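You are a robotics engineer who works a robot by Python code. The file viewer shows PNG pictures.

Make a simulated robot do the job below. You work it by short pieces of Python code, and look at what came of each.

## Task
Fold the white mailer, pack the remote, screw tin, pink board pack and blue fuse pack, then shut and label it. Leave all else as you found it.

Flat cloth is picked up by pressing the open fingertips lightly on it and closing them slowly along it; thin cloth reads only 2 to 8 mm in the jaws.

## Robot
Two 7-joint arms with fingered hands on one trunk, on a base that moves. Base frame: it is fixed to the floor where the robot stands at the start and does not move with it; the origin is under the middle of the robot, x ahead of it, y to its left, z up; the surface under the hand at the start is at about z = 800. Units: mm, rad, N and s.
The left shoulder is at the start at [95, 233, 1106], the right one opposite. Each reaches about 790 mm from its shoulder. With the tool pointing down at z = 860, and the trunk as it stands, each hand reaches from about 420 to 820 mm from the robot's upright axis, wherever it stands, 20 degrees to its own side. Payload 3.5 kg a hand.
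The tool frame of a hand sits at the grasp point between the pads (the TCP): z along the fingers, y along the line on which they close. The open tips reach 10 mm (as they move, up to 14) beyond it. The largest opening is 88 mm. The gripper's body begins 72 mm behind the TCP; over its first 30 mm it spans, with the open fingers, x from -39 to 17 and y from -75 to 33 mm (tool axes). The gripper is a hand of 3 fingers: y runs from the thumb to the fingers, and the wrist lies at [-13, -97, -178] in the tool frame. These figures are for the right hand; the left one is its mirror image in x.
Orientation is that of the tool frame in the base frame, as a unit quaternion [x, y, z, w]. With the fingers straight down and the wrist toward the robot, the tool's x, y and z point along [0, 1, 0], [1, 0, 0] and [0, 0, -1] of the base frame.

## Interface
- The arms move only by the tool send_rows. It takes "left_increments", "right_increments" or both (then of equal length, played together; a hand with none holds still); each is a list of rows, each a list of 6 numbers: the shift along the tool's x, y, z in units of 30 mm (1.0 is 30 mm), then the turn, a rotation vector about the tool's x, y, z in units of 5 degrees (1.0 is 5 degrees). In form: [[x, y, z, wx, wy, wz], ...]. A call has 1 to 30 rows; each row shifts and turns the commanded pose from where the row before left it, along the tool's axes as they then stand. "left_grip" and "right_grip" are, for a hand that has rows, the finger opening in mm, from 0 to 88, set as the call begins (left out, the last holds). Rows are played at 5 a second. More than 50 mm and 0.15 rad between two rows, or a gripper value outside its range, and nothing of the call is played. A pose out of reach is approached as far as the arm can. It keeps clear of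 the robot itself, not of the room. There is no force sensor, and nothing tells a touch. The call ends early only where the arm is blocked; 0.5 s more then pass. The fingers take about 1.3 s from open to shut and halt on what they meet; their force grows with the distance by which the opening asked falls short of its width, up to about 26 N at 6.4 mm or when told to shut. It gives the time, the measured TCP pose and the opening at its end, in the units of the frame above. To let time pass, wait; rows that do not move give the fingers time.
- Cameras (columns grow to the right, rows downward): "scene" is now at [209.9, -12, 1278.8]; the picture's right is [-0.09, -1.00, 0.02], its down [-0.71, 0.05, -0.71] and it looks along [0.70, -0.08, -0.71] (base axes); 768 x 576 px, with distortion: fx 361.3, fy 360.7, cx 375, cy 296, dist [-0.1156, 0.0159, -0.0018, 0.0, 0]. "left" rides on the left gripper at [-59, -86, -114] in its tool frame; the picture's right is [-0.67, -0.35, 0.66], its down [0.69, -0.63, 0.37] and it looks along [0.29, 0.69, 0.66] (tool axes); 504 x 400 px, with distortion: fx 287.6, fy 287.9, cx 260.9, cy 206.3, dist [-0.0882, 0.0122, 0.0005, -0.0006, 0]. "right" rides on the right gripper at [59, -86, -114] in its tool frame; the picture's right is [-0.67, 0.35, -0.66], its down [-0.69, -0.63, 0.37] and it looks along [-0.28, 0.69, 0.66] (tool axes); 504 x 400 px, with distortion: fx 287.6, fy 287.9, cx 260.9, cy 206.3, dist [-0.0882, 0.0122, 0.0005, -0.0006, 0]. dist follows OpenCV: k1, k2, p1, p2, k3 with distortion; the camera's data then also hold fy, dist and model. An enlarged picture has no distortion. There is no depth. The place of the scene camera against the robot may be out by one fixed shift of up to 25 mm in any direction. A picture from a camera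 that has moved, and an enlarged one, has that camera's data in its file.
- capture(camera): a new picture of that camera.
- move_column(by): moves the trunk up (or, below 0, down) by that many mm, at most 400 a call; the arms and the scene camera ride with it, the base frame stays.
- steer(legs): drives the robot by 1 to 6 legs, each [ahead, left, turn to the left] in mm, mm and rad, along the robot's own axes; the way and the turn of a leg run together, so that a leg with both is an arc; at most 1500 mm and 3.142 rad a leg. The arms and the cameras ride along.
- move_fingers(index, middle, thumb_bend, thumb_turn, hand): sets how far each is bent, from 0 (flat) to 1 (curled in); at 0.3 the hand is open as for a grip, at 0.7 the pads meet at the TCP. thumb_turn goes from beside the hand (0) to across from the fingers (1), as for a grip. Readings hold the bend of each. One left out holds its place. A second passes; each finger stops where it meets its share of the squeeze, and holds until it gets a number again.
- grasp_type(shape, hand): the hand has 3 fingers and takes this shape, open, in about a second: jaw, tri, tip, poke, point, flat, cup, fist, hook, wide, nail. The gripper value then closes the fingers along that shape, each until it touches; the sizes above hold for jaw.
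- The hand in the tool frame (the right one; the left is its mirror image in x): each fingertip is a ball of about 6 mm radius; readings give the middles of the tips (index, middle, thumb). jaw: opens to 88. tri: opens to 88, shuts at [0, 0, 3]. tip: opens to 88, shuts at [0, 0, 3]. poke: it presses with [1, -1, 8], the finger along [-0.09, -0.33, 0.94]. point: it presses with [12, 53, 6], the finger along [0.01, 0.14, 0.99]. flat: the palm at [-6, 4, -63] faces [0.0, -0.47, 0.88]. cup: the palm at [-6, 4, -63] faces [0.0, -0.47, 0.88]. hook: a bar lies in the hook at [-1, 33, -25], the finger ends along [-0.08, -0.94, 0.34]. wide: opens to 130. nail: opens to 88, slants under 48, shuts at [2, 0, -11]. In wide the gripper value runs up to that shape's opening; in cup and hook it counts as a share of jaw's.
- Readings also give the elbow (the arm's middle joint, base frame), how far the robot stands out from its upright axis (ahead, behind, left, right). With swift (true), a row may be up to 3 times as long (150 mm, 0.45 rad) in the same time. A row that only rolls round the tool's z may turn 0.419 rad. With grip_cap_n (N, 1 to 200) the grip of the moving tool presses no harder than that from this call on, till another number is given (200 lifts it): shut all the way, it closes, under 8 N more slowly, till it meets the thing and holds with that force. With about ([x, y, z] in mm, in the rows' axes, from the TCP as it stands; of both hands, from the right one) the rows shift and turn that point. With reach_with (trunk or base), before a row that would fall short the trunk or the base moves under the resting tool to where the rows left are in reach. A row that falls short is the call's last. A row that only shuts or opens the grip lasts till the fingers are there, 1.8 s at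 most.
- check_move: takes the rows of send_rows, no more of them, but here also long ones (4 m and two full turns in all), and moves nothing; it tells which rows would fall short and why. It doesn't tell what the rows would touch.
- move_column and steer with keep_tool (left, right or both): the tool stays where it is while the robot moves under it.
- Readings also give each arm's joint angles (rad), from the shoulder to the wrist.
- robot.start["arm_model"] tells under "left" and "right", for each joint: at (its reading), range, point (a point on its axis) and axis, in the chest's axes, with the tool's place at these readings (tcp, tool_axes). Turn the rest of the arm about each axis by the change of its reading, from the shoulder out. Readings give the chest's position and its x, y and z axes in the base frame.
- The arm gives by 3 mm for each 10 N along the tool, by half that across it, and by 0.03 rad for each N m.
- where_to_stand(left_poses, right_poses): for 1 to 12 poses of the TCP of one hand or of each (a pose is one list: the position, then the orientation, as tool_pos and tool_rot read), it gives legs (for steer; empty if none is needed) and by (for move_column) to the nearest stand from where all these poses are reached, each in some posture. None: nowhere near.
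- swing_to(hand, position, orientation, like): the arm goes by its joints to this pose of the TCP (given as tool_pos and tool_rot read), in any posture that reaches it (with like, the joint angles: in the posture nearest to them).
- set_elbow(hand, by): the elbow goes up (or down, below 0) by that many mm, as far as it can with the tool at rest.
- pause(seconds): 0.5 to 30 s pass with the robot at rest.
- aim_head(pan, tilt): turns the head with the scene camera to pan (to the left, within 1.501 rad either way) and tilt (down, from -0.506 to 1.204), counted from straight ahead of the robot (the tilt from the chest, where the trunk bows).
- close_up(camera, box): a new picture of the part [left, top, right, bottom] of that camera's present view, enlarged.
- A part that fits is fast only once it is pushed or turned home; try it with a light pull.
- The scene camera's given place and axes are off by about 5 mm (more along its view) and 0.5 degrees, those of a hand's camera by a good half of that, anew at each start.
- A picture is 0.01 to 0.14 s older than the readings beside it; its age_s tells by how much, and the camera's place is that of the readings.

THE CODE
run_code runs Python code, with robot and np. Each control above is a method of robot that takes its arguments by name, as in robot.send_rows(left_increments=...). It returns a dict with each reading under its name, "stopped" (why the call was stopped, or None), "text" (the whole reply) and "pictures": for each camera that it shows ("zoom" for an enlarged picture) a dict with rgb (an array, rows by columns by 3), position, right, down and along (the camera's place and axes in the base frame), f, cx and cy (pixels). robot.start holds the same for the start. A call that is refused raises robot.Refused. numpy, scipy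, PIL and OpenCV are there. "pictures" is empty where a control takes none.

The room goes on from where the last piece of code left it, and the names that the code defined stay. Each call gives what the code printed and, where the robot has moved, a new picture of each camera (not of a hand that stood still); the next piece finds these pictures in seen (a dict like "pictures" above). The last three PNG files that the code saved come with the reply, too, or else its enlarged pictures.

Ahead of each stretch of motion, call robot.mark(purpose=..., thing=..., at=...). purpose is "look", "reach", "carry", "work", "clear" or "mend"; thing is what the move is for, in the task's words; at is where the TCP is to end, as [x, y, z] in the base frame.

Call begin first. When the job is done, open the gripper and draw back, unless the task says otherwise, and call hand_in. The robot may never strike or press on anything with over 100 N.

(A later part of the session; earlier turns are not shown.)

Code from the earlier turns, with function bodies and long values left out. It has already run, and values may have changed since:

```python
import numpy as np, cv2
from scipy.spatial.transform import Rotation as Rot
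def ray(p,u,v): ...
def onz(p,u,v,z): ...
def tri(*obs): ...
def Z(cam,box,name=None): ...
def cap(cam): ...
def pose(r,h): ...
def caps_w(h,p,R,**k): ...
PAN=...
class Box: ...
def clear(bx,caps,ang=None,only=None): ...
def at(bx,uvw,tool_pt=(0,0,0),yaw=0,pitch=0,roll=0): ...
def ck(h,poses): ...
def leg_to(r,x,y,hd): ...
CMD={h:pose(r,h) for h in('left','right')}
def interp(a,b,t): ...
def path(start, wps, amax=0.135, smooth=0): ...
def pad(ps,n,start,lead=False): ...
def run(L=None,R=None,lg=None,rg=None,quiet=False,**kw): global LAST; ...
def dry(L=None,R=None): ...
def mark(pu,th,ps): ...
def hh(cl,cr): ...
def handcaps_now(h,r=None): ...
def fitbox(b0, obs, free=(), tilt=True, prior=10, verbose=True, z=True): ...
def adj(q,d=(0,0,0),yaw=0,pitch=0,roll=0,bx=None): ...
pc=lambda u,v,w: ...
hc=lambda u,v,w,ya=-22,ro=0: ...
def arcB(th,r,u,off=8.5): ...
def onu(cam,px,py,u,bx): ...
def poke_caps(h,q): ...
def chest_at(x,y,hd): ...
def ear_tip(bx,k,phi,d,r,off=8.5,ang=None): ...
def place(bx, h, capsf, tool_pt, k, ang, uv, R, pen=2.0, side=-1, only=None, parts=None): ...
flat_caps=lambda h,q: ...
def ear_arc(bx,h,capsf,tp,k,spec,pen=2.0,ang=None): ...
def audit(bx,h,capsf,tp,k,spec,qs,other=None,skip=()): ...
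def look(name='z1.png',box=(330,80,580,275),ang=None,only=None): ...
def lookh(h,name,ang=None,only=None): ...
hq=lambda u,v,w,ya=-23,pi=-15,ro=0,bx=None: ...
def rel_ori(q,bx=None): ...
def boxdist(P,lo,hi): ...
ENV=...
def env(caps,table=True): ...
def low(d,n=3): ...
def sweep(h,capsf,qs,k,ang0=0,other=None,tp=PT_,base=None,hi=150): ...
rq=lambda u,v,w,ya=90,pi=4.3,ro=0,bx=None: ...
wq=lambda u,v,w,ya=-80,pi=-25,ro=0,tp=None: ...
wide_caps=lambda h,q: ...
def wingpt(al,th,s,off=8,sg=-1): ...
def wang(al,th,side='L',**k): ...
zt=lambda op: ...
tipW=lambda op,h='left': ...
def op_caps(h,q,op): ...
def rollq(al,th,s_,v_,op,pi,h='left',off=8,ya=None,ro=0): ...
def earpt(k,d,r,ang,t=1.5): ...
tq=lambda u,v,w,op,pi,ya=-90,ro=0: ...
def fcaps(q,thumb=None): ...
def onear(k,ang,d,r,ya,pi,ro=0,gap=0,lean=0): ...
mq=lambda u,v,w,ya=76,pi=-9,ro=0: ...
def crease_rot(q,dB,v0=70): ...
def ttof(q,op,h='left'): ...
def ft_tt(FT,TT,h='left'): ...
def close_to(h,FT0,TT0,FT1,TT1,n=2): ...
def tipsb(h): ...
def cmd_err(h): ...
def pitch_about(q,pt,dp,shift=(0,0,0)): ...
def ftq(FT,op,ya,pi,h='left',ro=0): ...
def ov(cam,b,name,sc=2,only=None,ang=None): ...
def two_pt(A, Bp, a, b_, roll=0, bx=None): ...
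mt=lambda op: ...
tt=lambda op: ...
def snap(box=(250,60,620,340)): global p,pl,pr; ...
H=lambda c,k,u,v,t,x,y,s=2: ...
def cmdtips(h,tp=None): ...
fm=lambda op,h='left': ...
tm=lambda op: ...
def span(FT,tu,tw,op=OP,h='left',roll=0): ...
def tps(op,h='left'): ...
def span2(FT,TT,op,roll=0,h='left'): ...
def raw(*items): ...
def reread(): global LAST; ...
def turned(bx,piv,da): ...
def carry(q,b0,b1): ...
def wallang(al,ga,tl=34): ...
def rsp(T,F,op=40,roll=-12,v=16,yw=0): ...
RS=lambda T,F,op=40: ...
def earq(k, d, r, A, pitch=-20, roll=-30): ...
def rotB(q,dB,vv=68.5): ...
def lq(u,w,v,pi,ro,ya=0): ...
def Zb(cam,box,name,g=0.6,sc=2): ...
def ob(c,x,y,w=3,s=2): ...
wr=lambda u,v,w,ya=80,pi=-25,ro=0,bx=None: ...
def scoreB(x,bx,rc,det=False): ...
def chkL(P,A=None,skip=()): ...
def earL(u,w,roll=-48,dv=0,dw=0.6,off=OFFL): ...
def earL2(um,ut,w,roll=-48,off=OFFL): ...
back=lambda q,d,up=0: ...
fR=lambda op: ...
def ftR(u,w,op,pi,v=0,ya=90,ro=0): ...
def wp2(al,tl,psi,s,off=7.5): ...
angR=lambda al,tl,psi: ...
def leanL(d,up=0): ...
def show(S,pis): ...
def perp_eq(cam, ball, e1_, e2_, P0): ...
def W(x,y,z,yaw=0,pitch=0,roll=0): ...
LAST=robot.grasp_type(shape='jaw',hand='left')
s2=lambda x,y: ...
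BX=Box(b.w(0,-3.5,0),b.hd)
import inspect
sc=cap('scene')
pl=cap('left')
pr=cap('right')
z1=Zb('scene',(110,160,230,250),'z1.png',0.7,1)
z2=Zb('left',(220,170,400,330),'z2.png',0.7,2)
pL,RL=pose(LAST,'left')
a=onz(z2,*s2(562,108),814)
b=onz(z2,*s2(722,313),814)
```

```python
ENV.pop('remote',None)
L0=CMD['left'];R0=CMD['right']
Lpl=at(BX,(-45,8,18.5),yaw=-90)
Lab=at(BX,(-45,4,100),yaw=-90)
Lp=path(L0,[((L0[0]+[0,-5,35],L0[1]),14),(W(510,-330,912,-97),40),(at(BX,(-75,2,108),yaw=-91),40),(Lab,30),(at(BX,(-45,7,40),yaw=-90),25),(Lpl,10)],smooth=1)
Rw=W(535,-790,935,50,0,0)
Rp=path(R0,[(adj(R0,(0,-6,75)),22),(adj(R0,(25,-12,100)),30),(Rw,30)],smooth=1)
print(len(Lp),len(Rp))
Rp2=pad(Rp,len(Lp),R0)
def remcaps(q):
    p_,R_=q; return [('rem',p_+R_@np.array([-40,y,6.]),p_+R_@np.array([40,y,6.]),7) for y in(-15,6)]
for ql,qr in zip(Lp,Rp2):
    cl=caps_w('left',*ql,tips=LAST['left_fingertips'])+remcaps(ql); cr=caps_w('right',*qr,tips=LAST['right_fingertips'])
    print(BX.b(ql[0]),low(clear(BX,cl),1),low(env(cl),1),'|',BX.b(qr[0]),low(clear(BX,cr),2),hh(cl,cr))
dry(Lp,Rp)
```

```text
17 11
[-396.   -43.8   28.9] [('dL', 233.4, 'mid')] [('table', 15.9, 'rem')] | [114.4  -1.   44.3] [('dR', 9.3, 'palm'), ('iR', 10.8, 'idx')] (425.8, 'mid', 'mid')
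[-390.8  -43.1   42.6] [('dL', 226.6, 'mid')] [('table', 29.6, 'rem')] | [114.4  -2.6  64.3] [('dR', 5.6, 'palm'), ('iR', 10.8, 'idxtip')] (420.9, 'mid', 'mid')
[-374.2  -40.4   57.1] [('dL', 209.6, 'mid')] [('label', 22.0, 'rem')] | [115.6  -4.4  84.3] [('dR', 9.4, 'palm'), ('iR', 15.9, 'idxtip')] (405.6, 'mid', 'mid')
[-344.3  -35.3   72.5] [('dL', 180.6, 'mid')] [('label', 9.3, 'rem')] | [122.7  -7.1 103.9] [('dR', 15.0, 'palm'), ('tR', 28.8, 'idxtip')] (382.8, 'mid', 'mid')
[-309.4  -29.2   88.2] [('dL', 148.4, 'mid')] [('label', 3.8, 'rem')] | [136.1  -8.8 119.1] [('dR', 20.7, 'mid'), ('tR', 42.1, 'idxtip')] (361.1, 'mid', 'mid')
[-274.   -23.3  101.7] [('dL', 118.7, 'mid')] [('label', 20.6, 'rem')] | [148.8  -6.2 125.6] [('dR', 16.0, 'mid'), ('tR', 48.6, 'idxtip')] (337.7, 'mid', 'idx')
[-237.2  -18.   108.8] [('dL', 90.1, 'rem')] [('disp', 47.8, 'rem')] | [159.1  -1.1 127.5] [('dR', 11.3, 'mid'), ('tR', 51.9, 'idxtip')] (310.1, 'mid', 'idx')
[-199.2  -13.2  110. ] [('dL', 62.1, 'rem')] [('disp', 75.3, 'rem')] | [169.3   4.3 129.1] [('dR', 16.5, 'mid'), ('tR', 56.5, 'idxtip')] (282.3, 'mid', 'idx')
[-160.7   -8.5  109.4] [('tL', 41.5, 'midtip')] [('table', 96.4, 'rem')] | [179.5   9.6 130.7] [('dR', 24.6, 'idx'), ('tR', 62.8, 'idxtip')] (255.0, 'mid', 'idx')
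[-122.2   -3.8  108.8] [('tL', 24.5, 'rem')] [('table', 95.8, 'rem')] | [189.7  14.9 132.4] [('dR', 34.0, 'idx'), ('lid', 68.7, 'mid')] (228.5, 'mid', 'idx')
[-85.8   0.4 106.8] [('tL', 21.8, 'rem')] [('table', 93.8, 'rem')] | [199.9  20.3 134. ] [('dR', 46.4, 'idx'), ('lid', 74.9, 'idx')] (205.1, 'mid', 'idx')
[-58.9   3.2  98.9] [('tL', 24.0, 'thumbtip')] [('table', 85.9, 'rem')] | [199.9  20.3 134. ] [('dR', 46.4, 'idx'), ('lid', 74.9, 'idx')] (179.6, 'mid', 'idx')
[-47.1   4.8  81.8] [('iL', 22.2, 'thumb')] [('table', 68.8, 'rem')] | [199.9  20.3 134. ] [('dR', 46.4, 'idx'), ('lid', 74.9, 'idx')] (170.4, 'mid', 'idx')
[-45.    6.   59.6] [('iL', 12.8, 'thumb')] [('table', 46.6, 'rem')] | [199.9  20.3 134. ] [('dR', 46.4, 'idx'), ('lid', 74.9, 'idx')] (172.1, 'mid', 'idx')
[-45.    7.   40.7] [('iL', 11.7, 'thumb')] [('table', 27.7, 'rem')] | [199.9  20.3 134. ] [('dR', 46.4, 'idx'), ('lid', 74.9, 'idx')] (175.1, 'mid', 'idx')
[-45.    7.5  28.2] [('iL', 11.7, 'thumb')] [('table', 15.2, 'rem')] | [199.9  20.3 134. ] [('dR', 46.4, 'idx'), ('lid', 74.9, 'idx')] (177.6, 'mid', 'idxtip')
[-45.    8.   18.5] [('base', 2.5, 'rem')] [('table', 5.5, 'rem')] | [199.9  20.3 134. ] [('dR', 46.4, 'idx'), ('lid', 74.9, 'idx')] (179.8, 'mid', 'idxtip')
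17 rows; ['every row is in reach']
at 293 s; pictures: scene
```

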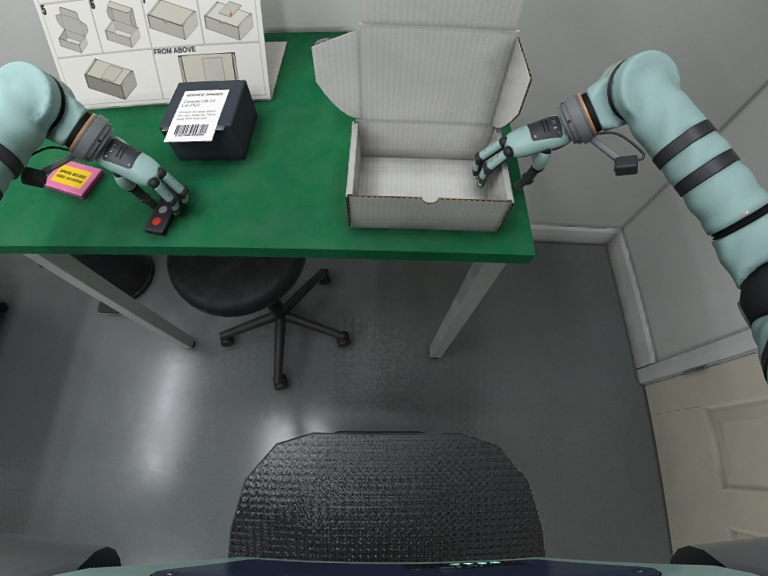

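```python
Lp=path(L0,[((L0[0]+[-3,-5,35],L0[1]),14),(W(485,-310,912,-97),40),(at(BX,(-80,-2,110),yaw=-91),40),(Lab,30),(at(BX,(-45,7,40),yaw=-90),25),(Lpl,10)],smooth=1)
Rp=path(R0,[(adj(R0,(0,-16,72)),22),(adj(R0,(30,-20,100)),30),(Rw,30)],smooth=1)
m=[min(low(env(caps_w('left',*q,tips=LAST['left_fingertips'])+remcaps(q),False),1)[0][1],99) for q in Lp]; print(m)
print([low(clear(BX,caps_w('right',*q,tips=LAST['right_fingertips'])),1) for q in Rp])
mark('carry','remote',Lpl)
run(Lp,Rp); snap()
```

```text
[45.7, 37.3, 25.2, 19.3, 21.7, 32.7, 59.4, 82.8, 99, 99, 99, 99, 99, 99, 99, 99, 99]
[[('iR', 10.8, 'idx')], [('iR', 10.8, 'idxtip')], [('iR', 15.0, 'idxtip')], [('dR', 24.1, 'palm')], [('dR', 28.9, 'mid')], [('dR', 23.7, 'mid')], [('dR', 17.7, 'mid')], [('dR', 19.8, 'mid')], [('dR', 27.0, 'idx')], [('dR', 34.7, 'idx')], [('dR', 46.4, 'idx')]]
left uvw [-45.1  11.1  17. ] err [-0.1  3.1 -1.5] rot(deg) [ 0.  -0.5 -0.1] open 24.6 [0.58, 0.58, 0.55, 1.0] tips [[-4.4, 18.9, 3.8], [9.0, 18.9, 2.6], [-1.4, -23.2, 2.2]]
right uvw [199.5  21.  134.6] err [-0.3  0.7  0.6] rot(deg) [ 0.2 -0.1 -0.5] open 51.1 [0.46, 0.47, 0.46, 1.0] tips [[5.4, 32.3, 3.9], [-8.1, 31.9, 2.8], [-0.2, -31.8, 3.2]]
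t 297.9 stopped None chest [4.5, -523.9, 1093.8]
at 298 s; pictures: scene, right, left, z1.png, z2.png, z3.png
```

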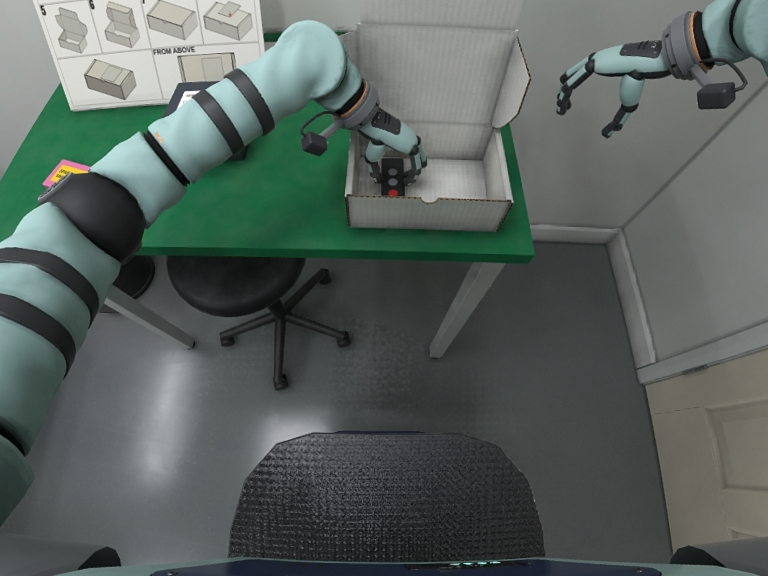

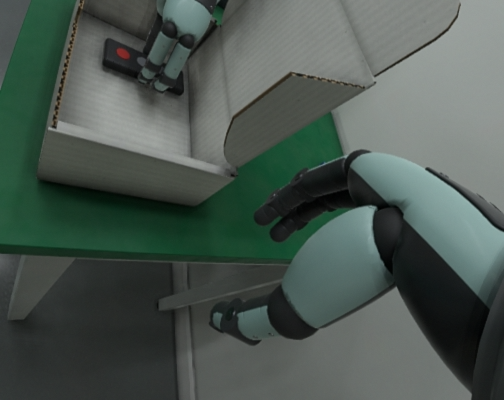

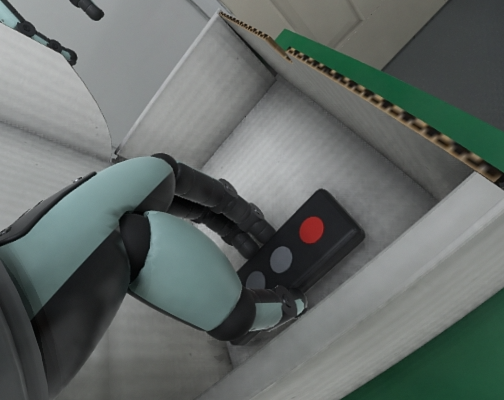

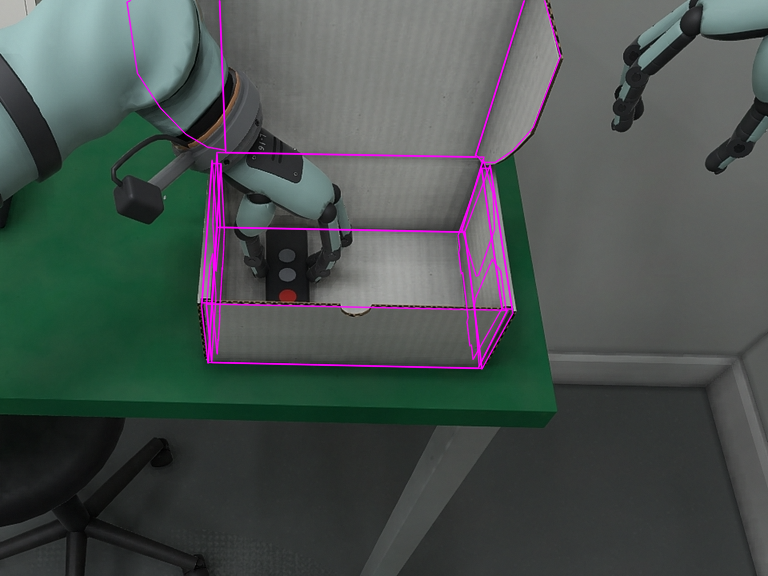

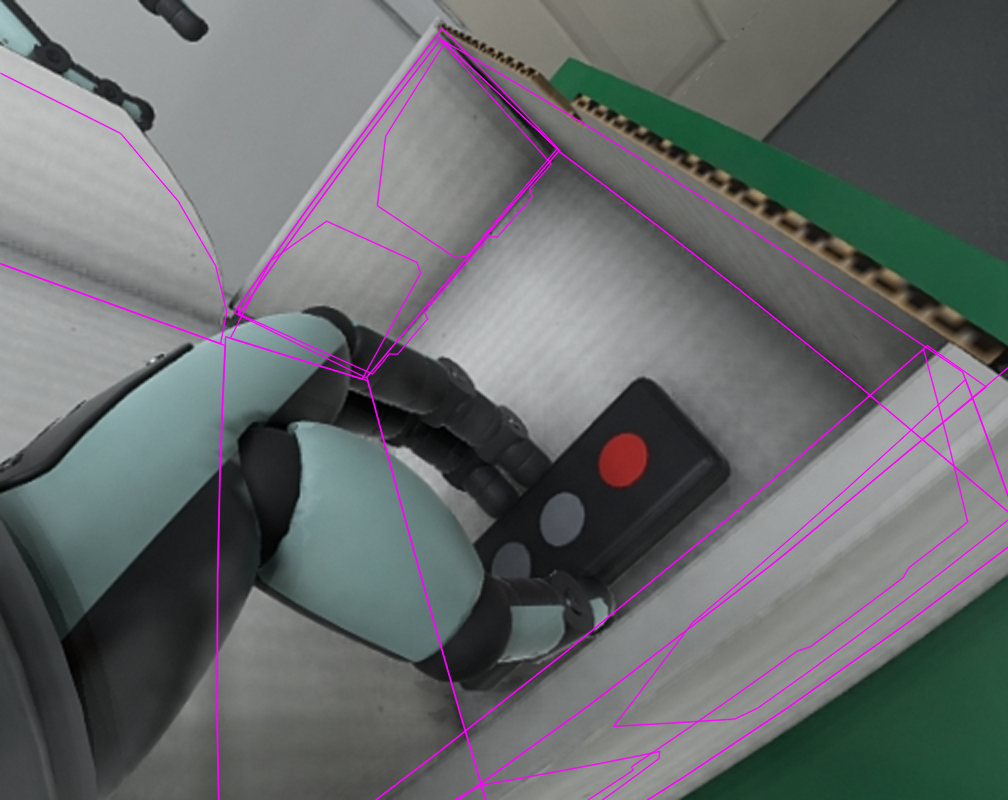

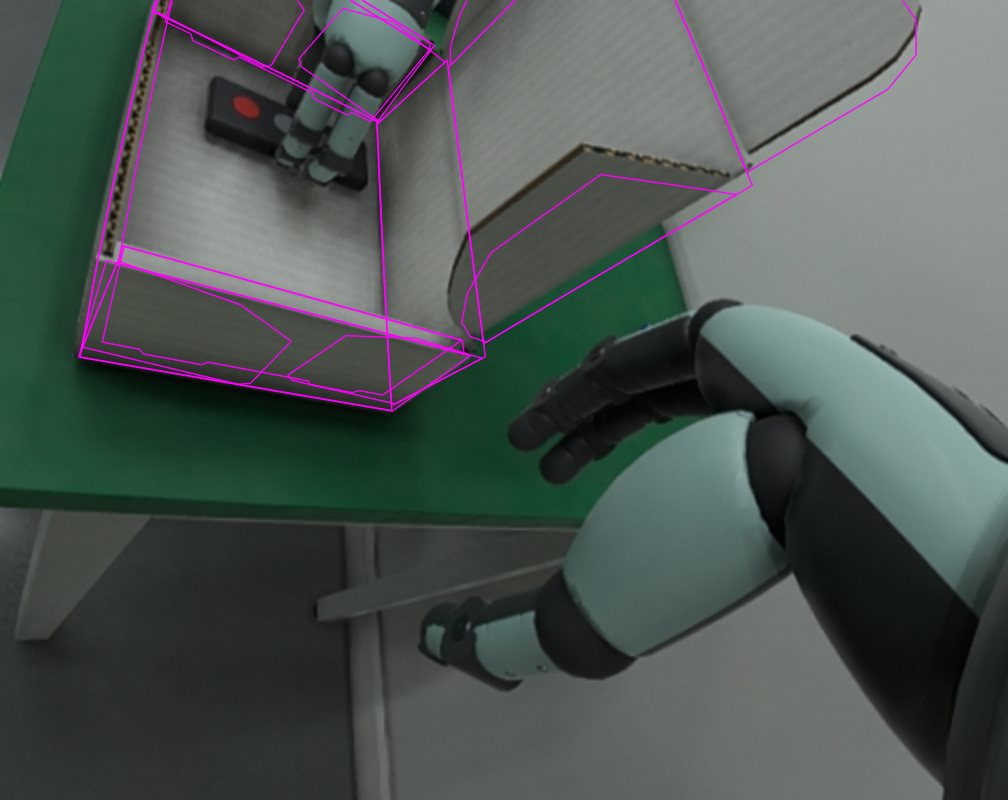

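```python
A=onz(sc,*s2(543,198),801); B_=onz(sc,*s2(175,220),801); C_=onz(sc,*s2(575,85),801)
print('poster bottom',A,B_,C_)
e=(B_-A); e/=np.linalg.norm(e)
o,d=ray(sc,*s2(521,0)); t=((A-o)@e)/(d@e); Pt=o+d*t; print('edge pt',Pt,'lean',np.degrees(np.arctan2(np.linalg.norm((Pt-A)[:2]),Pt[2]-A[2])))
print('tin top',onz(sc,*s2(645,77),816),onz(sc,*s2(628,85),816))
print('cam',sc['position'])
am=robot.start['arm_model']['left']; print(am)
sh=np.array([59,-290,1106.]); pL,RL=pose(LAST,'left'); wr_=pL+RL@np.array([13,-97,-178.]); el=np.array(LAST['left_elbow']); print(np.linalg.norm(el-sh),np.linalg.norm(wr_-el),el,wr_)
```

```text
poster bottom [ 750.8 -322.   801. ] [759.6  65.  801. ] [ 937.7 -330.5  801. ]
edge pt [ 832.1 -323.9  939. ] lean 30.51339865447687
tin top [ 921.8 -408.6  816. ] [ 907.8 -392.1  816. ]
cam [ 153.3 -513.  1250.4]
{'at': [1.79158, 0.85818, -1.05208, 2.13262, 1.96838, -2.19423, 2.36161], 'range': [[-1.15192, 2.96706], [-0.40143, 2.56563], [-2.56563, 2.56563], [0.03491, 2.51327], [-2.86234, 2.86234], [-2.86234, 2.86234], [-3.00197, 3.00197]], 'point': [[36.3, 174.1, 0.5], [55.7, 234.4, 23.7], [130.3, 275.1, 54.0], [314.4, 344.9, 134.8], [325.8, 252.7, 158.4], [295.9, 61.8, 180.0], [337.5, 61.7, 144.0]], 'axis': [[0.0008, -0.9556, -0.2946], [-0.222, -0.2874, 0.9317], [-0.8267, -0.4512, -0.3361], [0.4491, -0.1692, -0.8773], [0.1535, 0.9819, -0.1109], [-0.7766, 0.6156, -0.1341], [-0.7563, 0.001, 0.6542]], 'slides': [False, False, False, False, False, False, False], 'tcp': [428.0, 48.9, 26.5], 'tool_axes': [[0.0003, 1.0, -0.0012], [0.9776, 0.0, 0.2103], [0.2103, -0.0012, -0.9776]]}
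307.84894022880763 294.2576445218336 [ 338.4 -243.5  985.4] [ 550.7 -447.   995.2]
at 298 s; pictures: none, as the robot has not moved
```

```python
def P7(q): return [float(x) for x in q[0]]+[float(x) for x in Rot.from_matrix(q[1]).as_quat()]
for ya in(0,-10,10):
  r=robot.where_to_stand(left_poses=[P7(W(900,-415,816,ya)),P7(at(BX,(5,25,18),yaw=-80)),P7(W(566,9,815,-20))],right_poses=[P7(W(850,-640,816,40)),P7(at(BX,(50,-12,18),yaw=90))])
  print(r['text'][:400])
print(robot.start['text'][:3000] if 'text' in robot.start else robot.start.keys())
```

```text
legs: [[225.0, -150.0, 0.0]]
by: -100.0
legs: [[225.0, -150.0, 0.0]]
by: -100.0
legs: [[225.0, -150.0, 0.0]]
by: -100.0
time: 0.0
left_tool_pos: [463.2, 46.9, 1028.7]
left_tool_rot: [0.707, 0.707, -0.001, 0.0]
left_opening: 87.7
left_shape: jaw
left_bend: [0.3, 0.3, 0.3, 0.97]
left_fingertips: [[-5.3, 48.8, 2.0], [8.6, 50.6, 3.1], [-0.3, -49.1, 0.9]]
left_joint angles: [1.791, 0.859, -1.052, 2.133, 1.969, -2.194, 2.361]
left_elbow: [372.3, 344.2, 1162.5]
right_tool_pos: [450.5, -334.5, 1020.0]
right_tool_rot: [0.708, 0.707, 0.0, -0.001]
right_opening: 87.4
right_shape: jaw
right_bend: [0.3, 0.3, 0.3, 0.97]
right_fingertips: [[4.6, 49.5, 2.3], [-9.7, 49.9, 2.2], [-0.7, -49.4, 1.0]]
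right_joint angles: [1.442, 1.941, -1.012, 2.285, 1.831, -1.265, 1.225]
right_elbow: [121.9, -520.1, 1201.2]
trunk travel left (down, up): [-175.0, 280.0]
robot x, y, heading: [1.3, 2.6, 0.002]
stands out: [527.0, 230.0, 404.0, 596.0]
chest position: [35.8, -0.7, 1094.8]
chest axes: [[0.9781, 0.0002, -0.2081], [0.0, 1.0, 0.001], [0.2081, -0.001, 0.9781]]
head pan, tilt: [-0.094, 0.579]
at 298 s; pictures: scene
```

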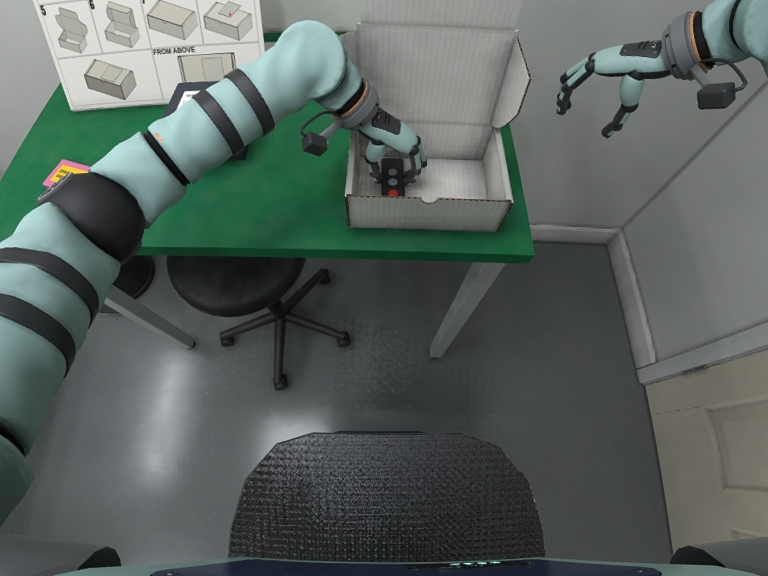

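```python
def sh_(q,d): return (q[0]-np.array(d,float),q[1])
def ckp(h,poses,d=(0,0,0)):
    ps=[sh_(q,d) for q in poses]; out=[];prev=CMD[h]
    for q in ps:
        for t in (0.34,0.67,1): out.append(interp(prev,q,t))
        prev=q
    return ck(h,out)
for d in [(165,0,0),(185,0,0),(200,0,0),(165,-50,0),(185,-50,0),(165,0,-60),(165,-50,-60),(140,-50,-100)]:
    print(d,'L',ckp('left',[W(640,-385,930,0),W(900,-415,816,0)],d)[:150])
    print(d,'R',ckp('right',[W(700,-790,935,50),W(850,-640,816,40)],d)[:150])
```

```text
(165, 0, 0) L left hand would fall short: row 6 (row 6: the arm is stretched; short by 4.0 mm and 0.0 rad; the last pose is in reach with the trunk moved by -100.0 
(165, 0, 0) R every row is in reach
(185, 0, 0) L every row is in reach
(185, 0, 0) R every row is in reach
(200, 0, 0) L every row is in reach
(200, 0, 0) R every row is in reach
(165, -50, 0) L every row is in reach
(165, -50, 0) R every row is in reach
(185, -50, 0) L every row is in reach
(185, -50, 0) R every row is in reach
(165, 0, -60) L every row is in reach
(165, 0, -60) R every row is in reach
(165, -50, -60) L every row is in reach
(165, -50, -60) R every row is in reach
(140, -50, -100) L left hand would fall short: row 6 (row 6: the arm is stretched; short by 13.0 mm and 0.0 rad; the last pose is in reach with the trunk moved by -50.0 
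(140, -50, -100) R right hand would fall short: row 6 (row 6: the arm is stretched; short by 5.0 mm and 0.0 rad; the last pose is in reach with the trunk moved by -150.0
at 298 s; pictures: scene
```

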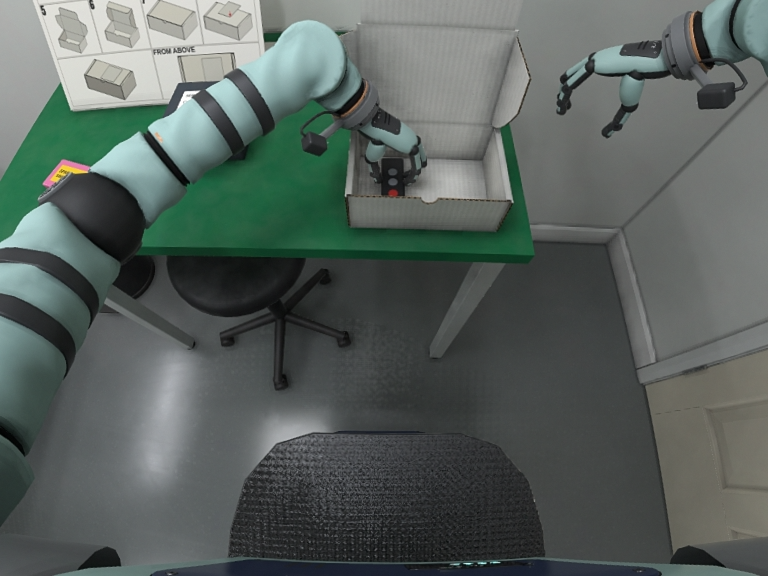

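```python
for nm,xy,z in [('caster1',(562,775),0),('caster2',(688,692),0),('caster3',(650,565),0),('leg',(868,716),0),('leg2',(378,696),0),('seat near',(470,632),450),('seat right',(610,525),450),('seat near',(470,632),550),('seat right',(610,525),550),('base front',(760,862),300),('base corner',(990,895),300),('base side',(1088,1100),300),('base front',(760,862),400),('base side',(1088,1100),400),('base side l',(458,1100),400)]:
    print(nm,z,onz(sc,*s2(*xy),z))
```

```text
caster1 0 [ 349.7 -187.9    0. ]
caster2 0 [ 498.  -402.5    0. ]
caster3 0 [ 749.7 -322.9    0. ]
leg 0 [ 451.4 -721.2    0. ]
leg2 0 [488.  169.4   0. ]
seat near 450 [ 447.9 -177.7  450. ]
seat right 450 [ 591.5 -337.7  450. ]
seat near 550 [ 411.1 -219.6  550. ]
seat right 550 [ 536.8 -359.6  550. ]
base front 300 [ 193.5 -524.2  300. ]
base corner 300 [ 146.8 -811.4  300. ]
base side 300 [ -95.7 -908.7  300. ]
base front 400 [ 189.2 -523.   400. ]
base side 400 [ -69.5 -867.1  400. ]
base side l 400 [ -61.7 -203.2  400. ]
at 298 s; pictures: none, as the robot has not moved
```

```python
Lw=W(455,-370,935,0)
mark('clear','remote',Lw)
run([adj(Lpl,(0,0,-1.3))],None,lg=41,quiet=True)
print(LAST['left_opening'],LAST['left_fingertips'],LAST['time'])
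Lp=path(CMD['left'],[(adj(Lpl,(3,-3,30)),15),(adj(Lpl,(0,-8,80)),30),(at(BX,(-90,-30,120),yaw=-70),40),(Lw,40)],smooth=1)
print([low(clear(BX,caps_w('left',*q,tips=tps(44,'left'))),1) for q in Lp]); dry(Lp)
```

```text
32.9 [[-4.2, 22.4, 3.1], [9.0, 22.2, 2.4], [-1.0, -25.9, 2.9]] 298.6
[[('iL', 10.6, 'thumb')], [('iL', 11.3, 'thumb')], [('iL', 18.0, 'thumb')], [('tL', 23.7, 'thumbtip')], [('tL', 27.4, 'thumbtip')], [('tL', 33.4, 'thumbtip')], [('tL', 40.2, 'thumbtip')], [('tL', 39.7, 'midtip')], [('tL', 40.2, 'midtip')], [('tL', 42.1, 'idxtip')], [('tL', 47.8, 'idxtip')], [('tL', 57.3, 'idxtip')], [('oL', 69.4, 'idxtip')], [('oL', 82.8, 'idxtip')], [('oL', 97.3, 'idxtip')], [('oL', 112.6, 'idxtip')]]
16 rows; ['every row is in reach']
at 299 s; pictures: scene, left
```

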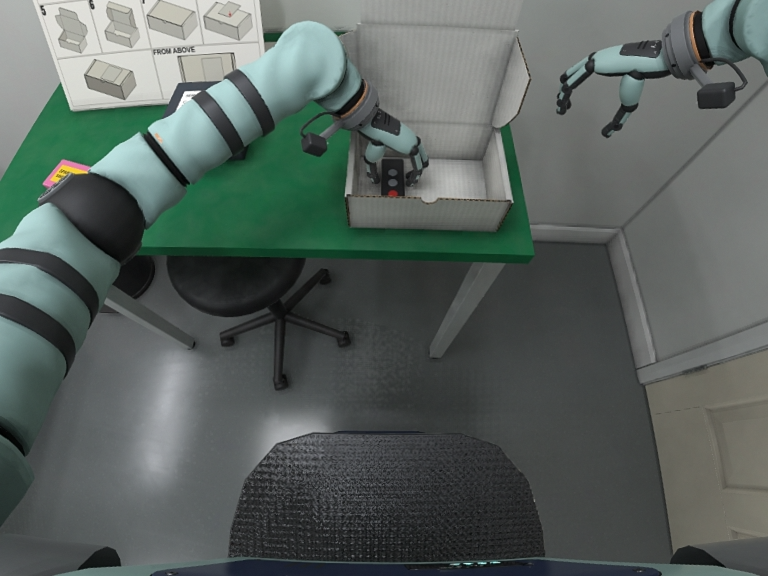

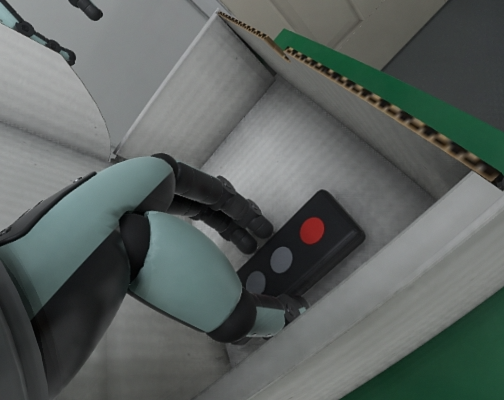

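```python
run(Lp,None,quiet=True)
mark('reach','screw tin',W(640,-385,935))
x0,y0,h0=LAST['robot x, y, heading']
LAST=robot.steer(legs=[leg_to(LAST,x0+185,y0-15,h0)])
def sync():
    for h in('left','right'): CMD[h]=pose(LAST,h)
print(LAST['stopped'],LAST['robot x, y, heading'],LAST['left_tool_pos'],LAST['right_tool_pos'],LAST['time'])
sync()
```

```text
None [143.6, -540.1, -0.012] [638.6, -386.8, 933.2] [716.4, -805.7, 935.6] 305.3
at 305 s; pictures: scene, right, left
```

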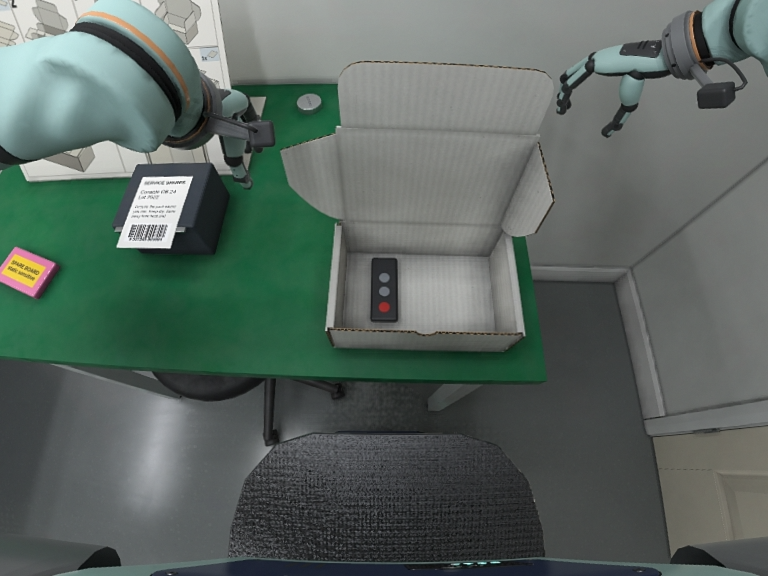

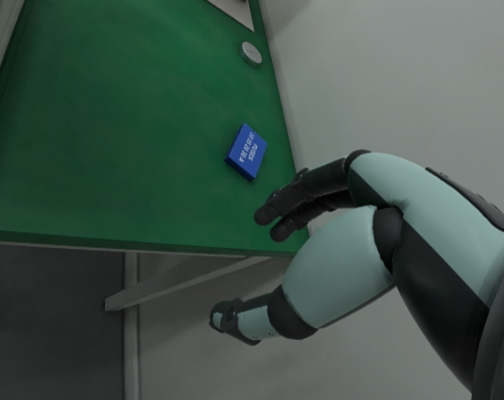

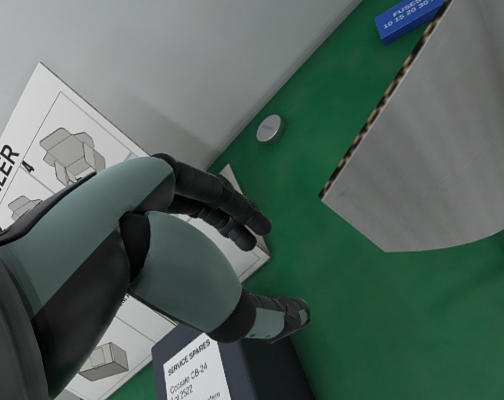

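```python
zs=Zb('scene',(280,80,344,128),'z1.png',0.8,1)
zl=Zb('left',(228,96,312,163),'z2.png',0.8,2)
zr=Zb('right',(210,22,294,89),'z3.png',0.8,2)
```

```text
at 305 s; pictures: z1.png, z2.png, z3.png
```

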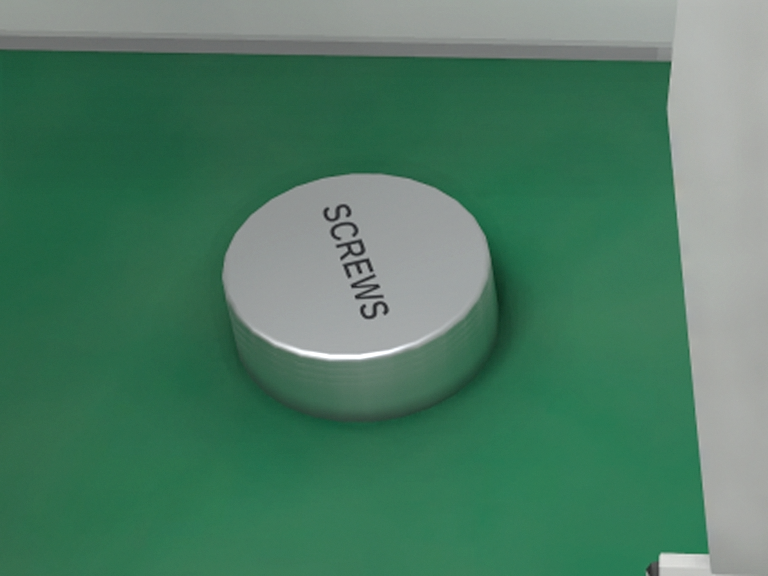

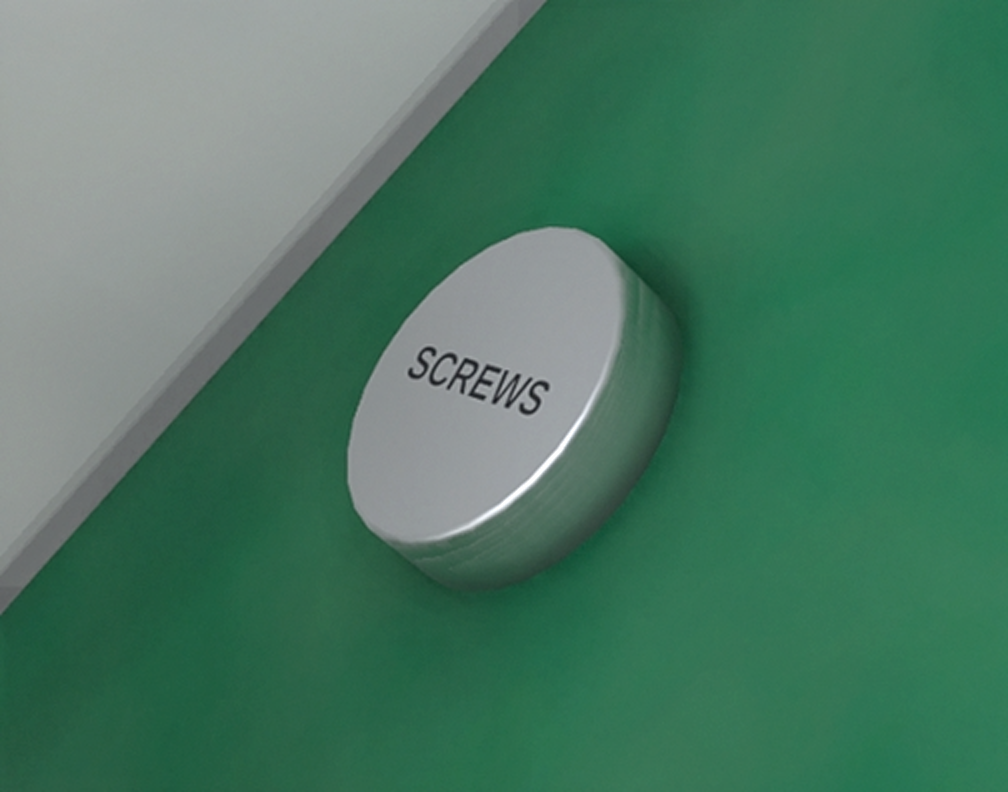

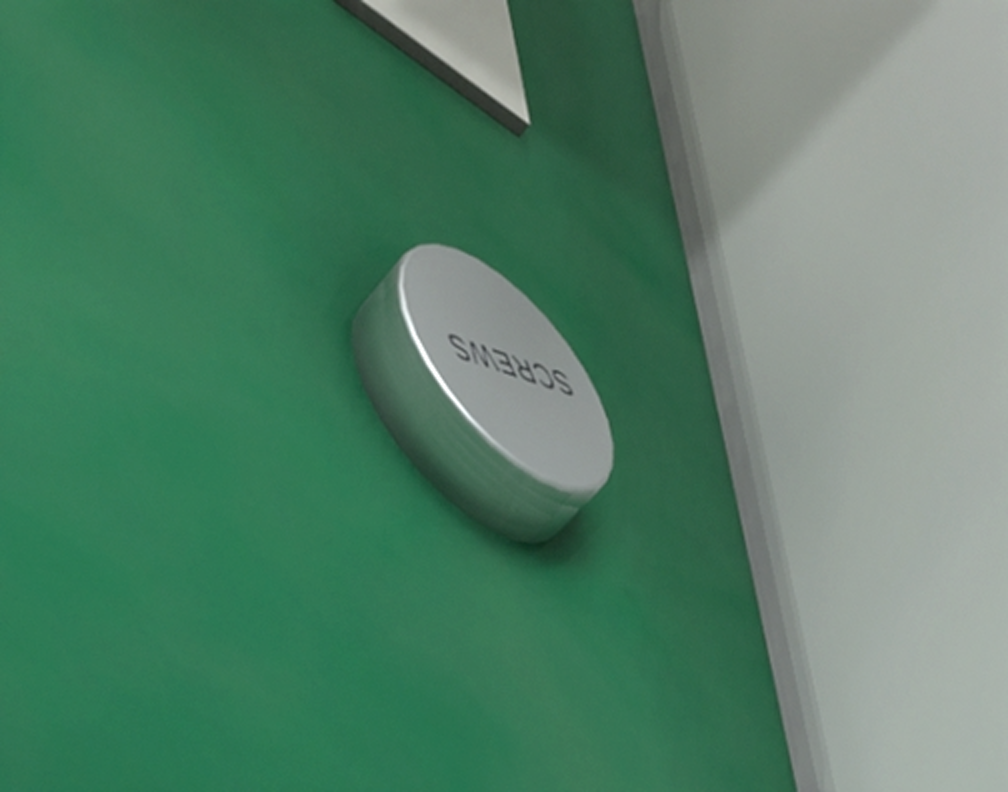

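```python
zrf=Zb('right',(200,113,296,189),'z1.png',0.7,2)
zlf=Zb('left',(366,0,450,67),'z2.png',0.7,2)
zsp=Zb('scene',(0,238,88,304),'z3.png',0.8,1)
```

```text
at 305 s; pictures: z1.png, z2.png, z3.png
```

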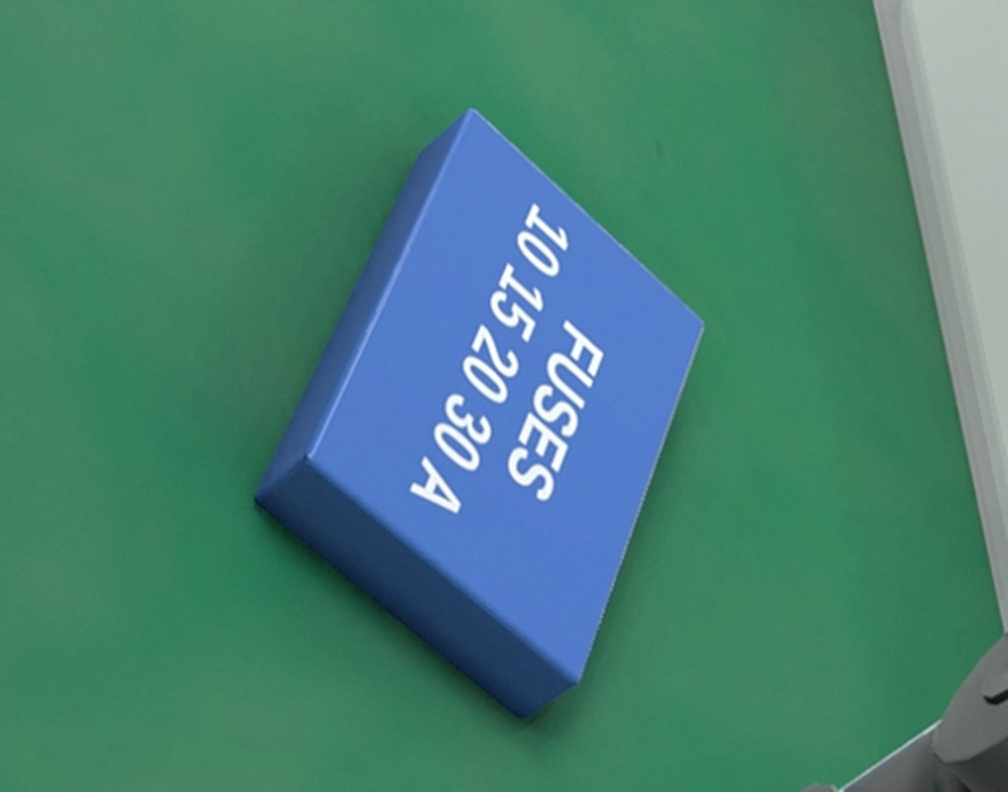

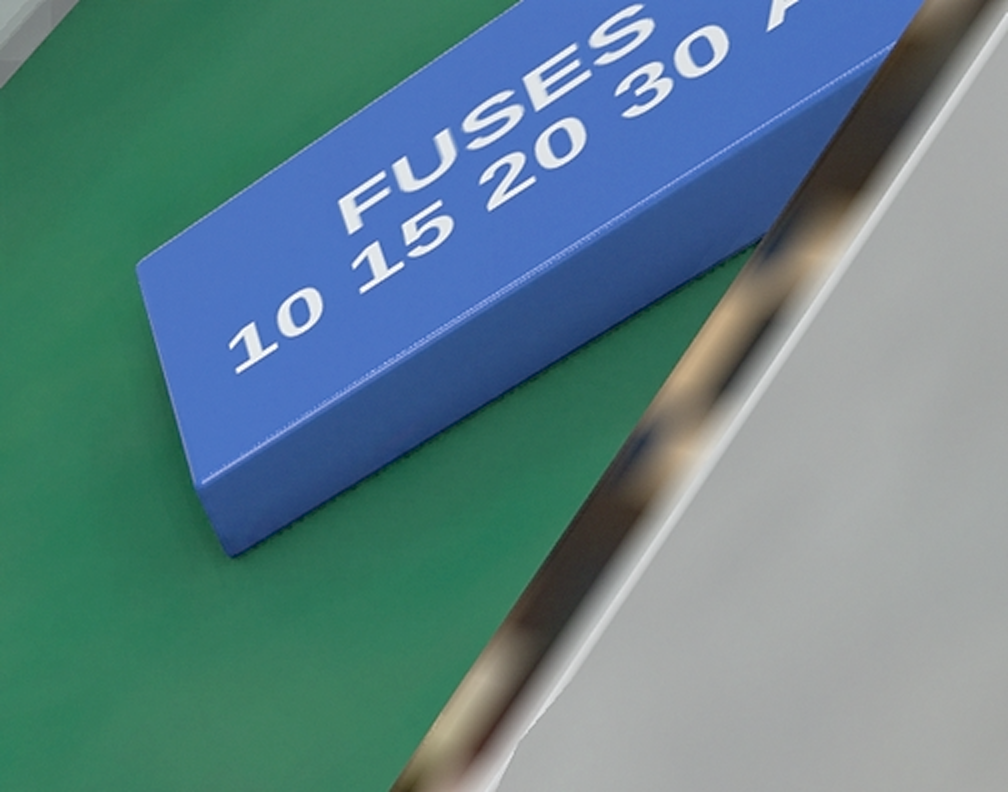

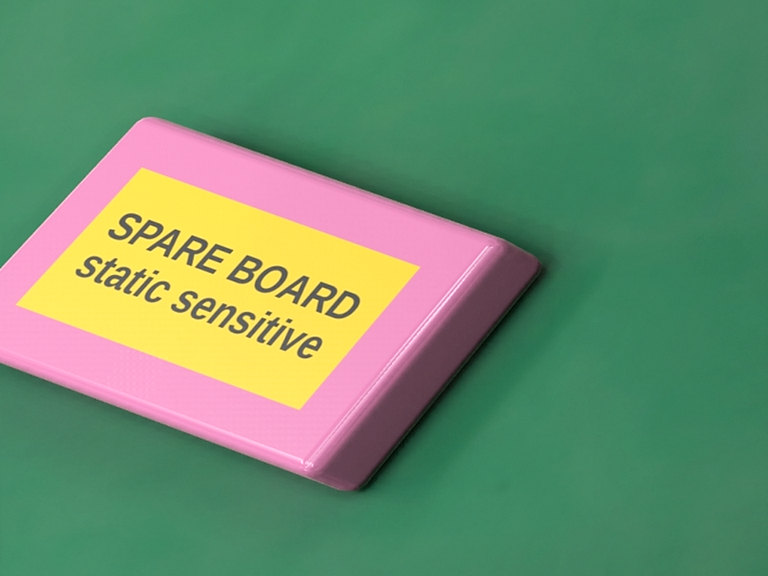

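```python
print('tin text',tri((zs,356,262),(zl,*s2(479,381)),(zr,*s2(511,365))),tri((zl,*s2(479,381)),(zr,*s2(511,365))))
for z in(814,816):
    print(z,onz(zs,356,262,z),onz(zl,*s2(479,381),z),onz(zr,*s2(511,365),z))
def circ(P):
    P=np.array(P)[:,:2]; A=np.c_[2*P,np.ones(len(P))]; s=np.linalg.lstsq(A,(P**2).sum(1),rcond=None)[0]; return s[:2],np.sqrt(s[2]+s[0]**2+s[1]**2)
for z in(815,817):
  print(circ([onz(zs,*xy,z) for xy in[(223,275),(362,174),(491,257),(345,357),(270,203),(450,324),(455,202)]]),circ([onz(zl,*s2(*xy),z) for xy in[(555,227),(348,462),(408,544),(622,300),(560,455),(430,295)]]))
print('tin bottom',circ([onz(zs,*xy,801) for xy in[(240,362),(290,405),(355,421),(440,398),(497,325)]]))
print('fuse corners',tri((zrf,*s2(472,109)),(zlf,*s2(202,484))),tri((zrf,*s2(703,325)),(zlf,*s2(137,268))),tri((zrf,*s2(420,155)),(zlf,*s2(233,557))))
for z in(815,817,819):
    Q=[onz(zrf,*s2(*xy),z) for xy in[(472,109),(703,325),(578,682),(308,457)]]; print(z,np.array(Q),np.mean(Q,0))
print([onz(zrf,*s2(*xy),801) for xy in[(420,155),(255,499),(523,718)]])
for z in(815,817):
    Q=[onz(zsp,*xy,z) for xy in[(141,168),(420,267),(299,409),(15,305)]]; print(z,np.array(Q),np.mean(Q,0))
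    Q=[onz(zsp,*xy,z) for xy in[(148,117),(497,240),(308,470)]]; print(np.array(Q))
print([onz(zsp,*xy,802) for xy in[(541,264),(359,490)]])
```

```text
tin text (array([ 899.9, -416. ,  815.8]), [1.3, 1.2, 0.2]) (array([ 899.7, -415.7,  815.2]), [0.6, 0.6])
814 [ 904.4 -415.7  814. ] [ 900.5 -415.7  814. ] [ 902.  -412.7  814. ]
816 [ 901.8 -416.2  816. ] [ 897.5 -415.9  816. ] [ 899.6 -416.2  816. ]
(array([ 902.5, -416.1]), np.float64(21.55913990824626)) (array([ 898.2, -415.7]), np.float64(21.831146704113472))
(array([ 899.9, -416.6]), np.float64(21.460139473177456)) (array([ 895.2, -416. ]), np.float64(21.64400677392593))
tin bottom (array([ 906. , -414.9]), np.float64(21.9980330785228))
fuse corners (array([ 850.4, -586.4,  814.9]), [0.5, 0.5]) (array([ 889.3, -608.4,  814.4]), [0.3, 0.3]) (array([ 850.7, -586.3,  803.6]), [0.2, 0.2])
815 [[ 851.  -586.1  815. ]
 [ 889.  -608.7  815. ]
 [ 851.6 -672.6  815. ]
 [ 813.3 -650.3  815. ]] [ 851.2 -629.4  815. ]
817 [[ 849.  -588.2  817. ]
 [ 886.6 -610.6  817. ]
 [ 849.6 -673.9  817. ]
 [ 811.6 -651.8  817. ]] [ 849.2 -631.1  817. ]
819 [[ 847.  -590.3  819. ]
 [ 884.3 -612.5  819. ]
 [ 847.5 -675.3  819. ]
 [ 809.9 -653.4  819. ]] [ 847.2 -632.9  819. ]
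[array([ 853.4, -583.6,  801. ]), array([ 815.8, -647.9,  801. ]), array([ 854.7, -670.5,  801. ])]
815 [[598.   41.2 815. ]
 [572.4 -30.9 815. ]
 [538.4 -18.6 815. ]
 [563.9  53.4 815. ]] [568.2  11.3 815. ]
[[611.3  45.4 815. ]
 [579.  -45.2 815. ]
 [524.3 -26.3 815. ]]
817 [[596.8  38.5 817. ]
 [571.3 -33.2 817. ]
 [537.5 -20.9 817. ]
 [562.8  50.7 817. ]] [567.1   8.8 817. ]
[[610.   42.8 817. ]
 [577.9 -47.4 817. ]
 [523.4 -28.6 817. ]]
[array([580. , -42.9, 802. ]), array([525.2, -24.2, 802. ])]
at 305 s; pictures: none, as the robot has not moved
```

```python
p=Z('scene',(250,50,650,360)); print(p['rgb'].shape)
raw((p,2)); ov(p,BX,'z2.png',2)
print(LAST['left_elbow'],LAST['right_elbow'],LAST['chest position'])
```

```text
(576, 768, 3)
[465.1, -94.5, 1106.8] [410.6, -1019.4, 1056.7] [183.6, -538.6, 1094.1]
at 305 s; pictures: z1.png, z2.png
```

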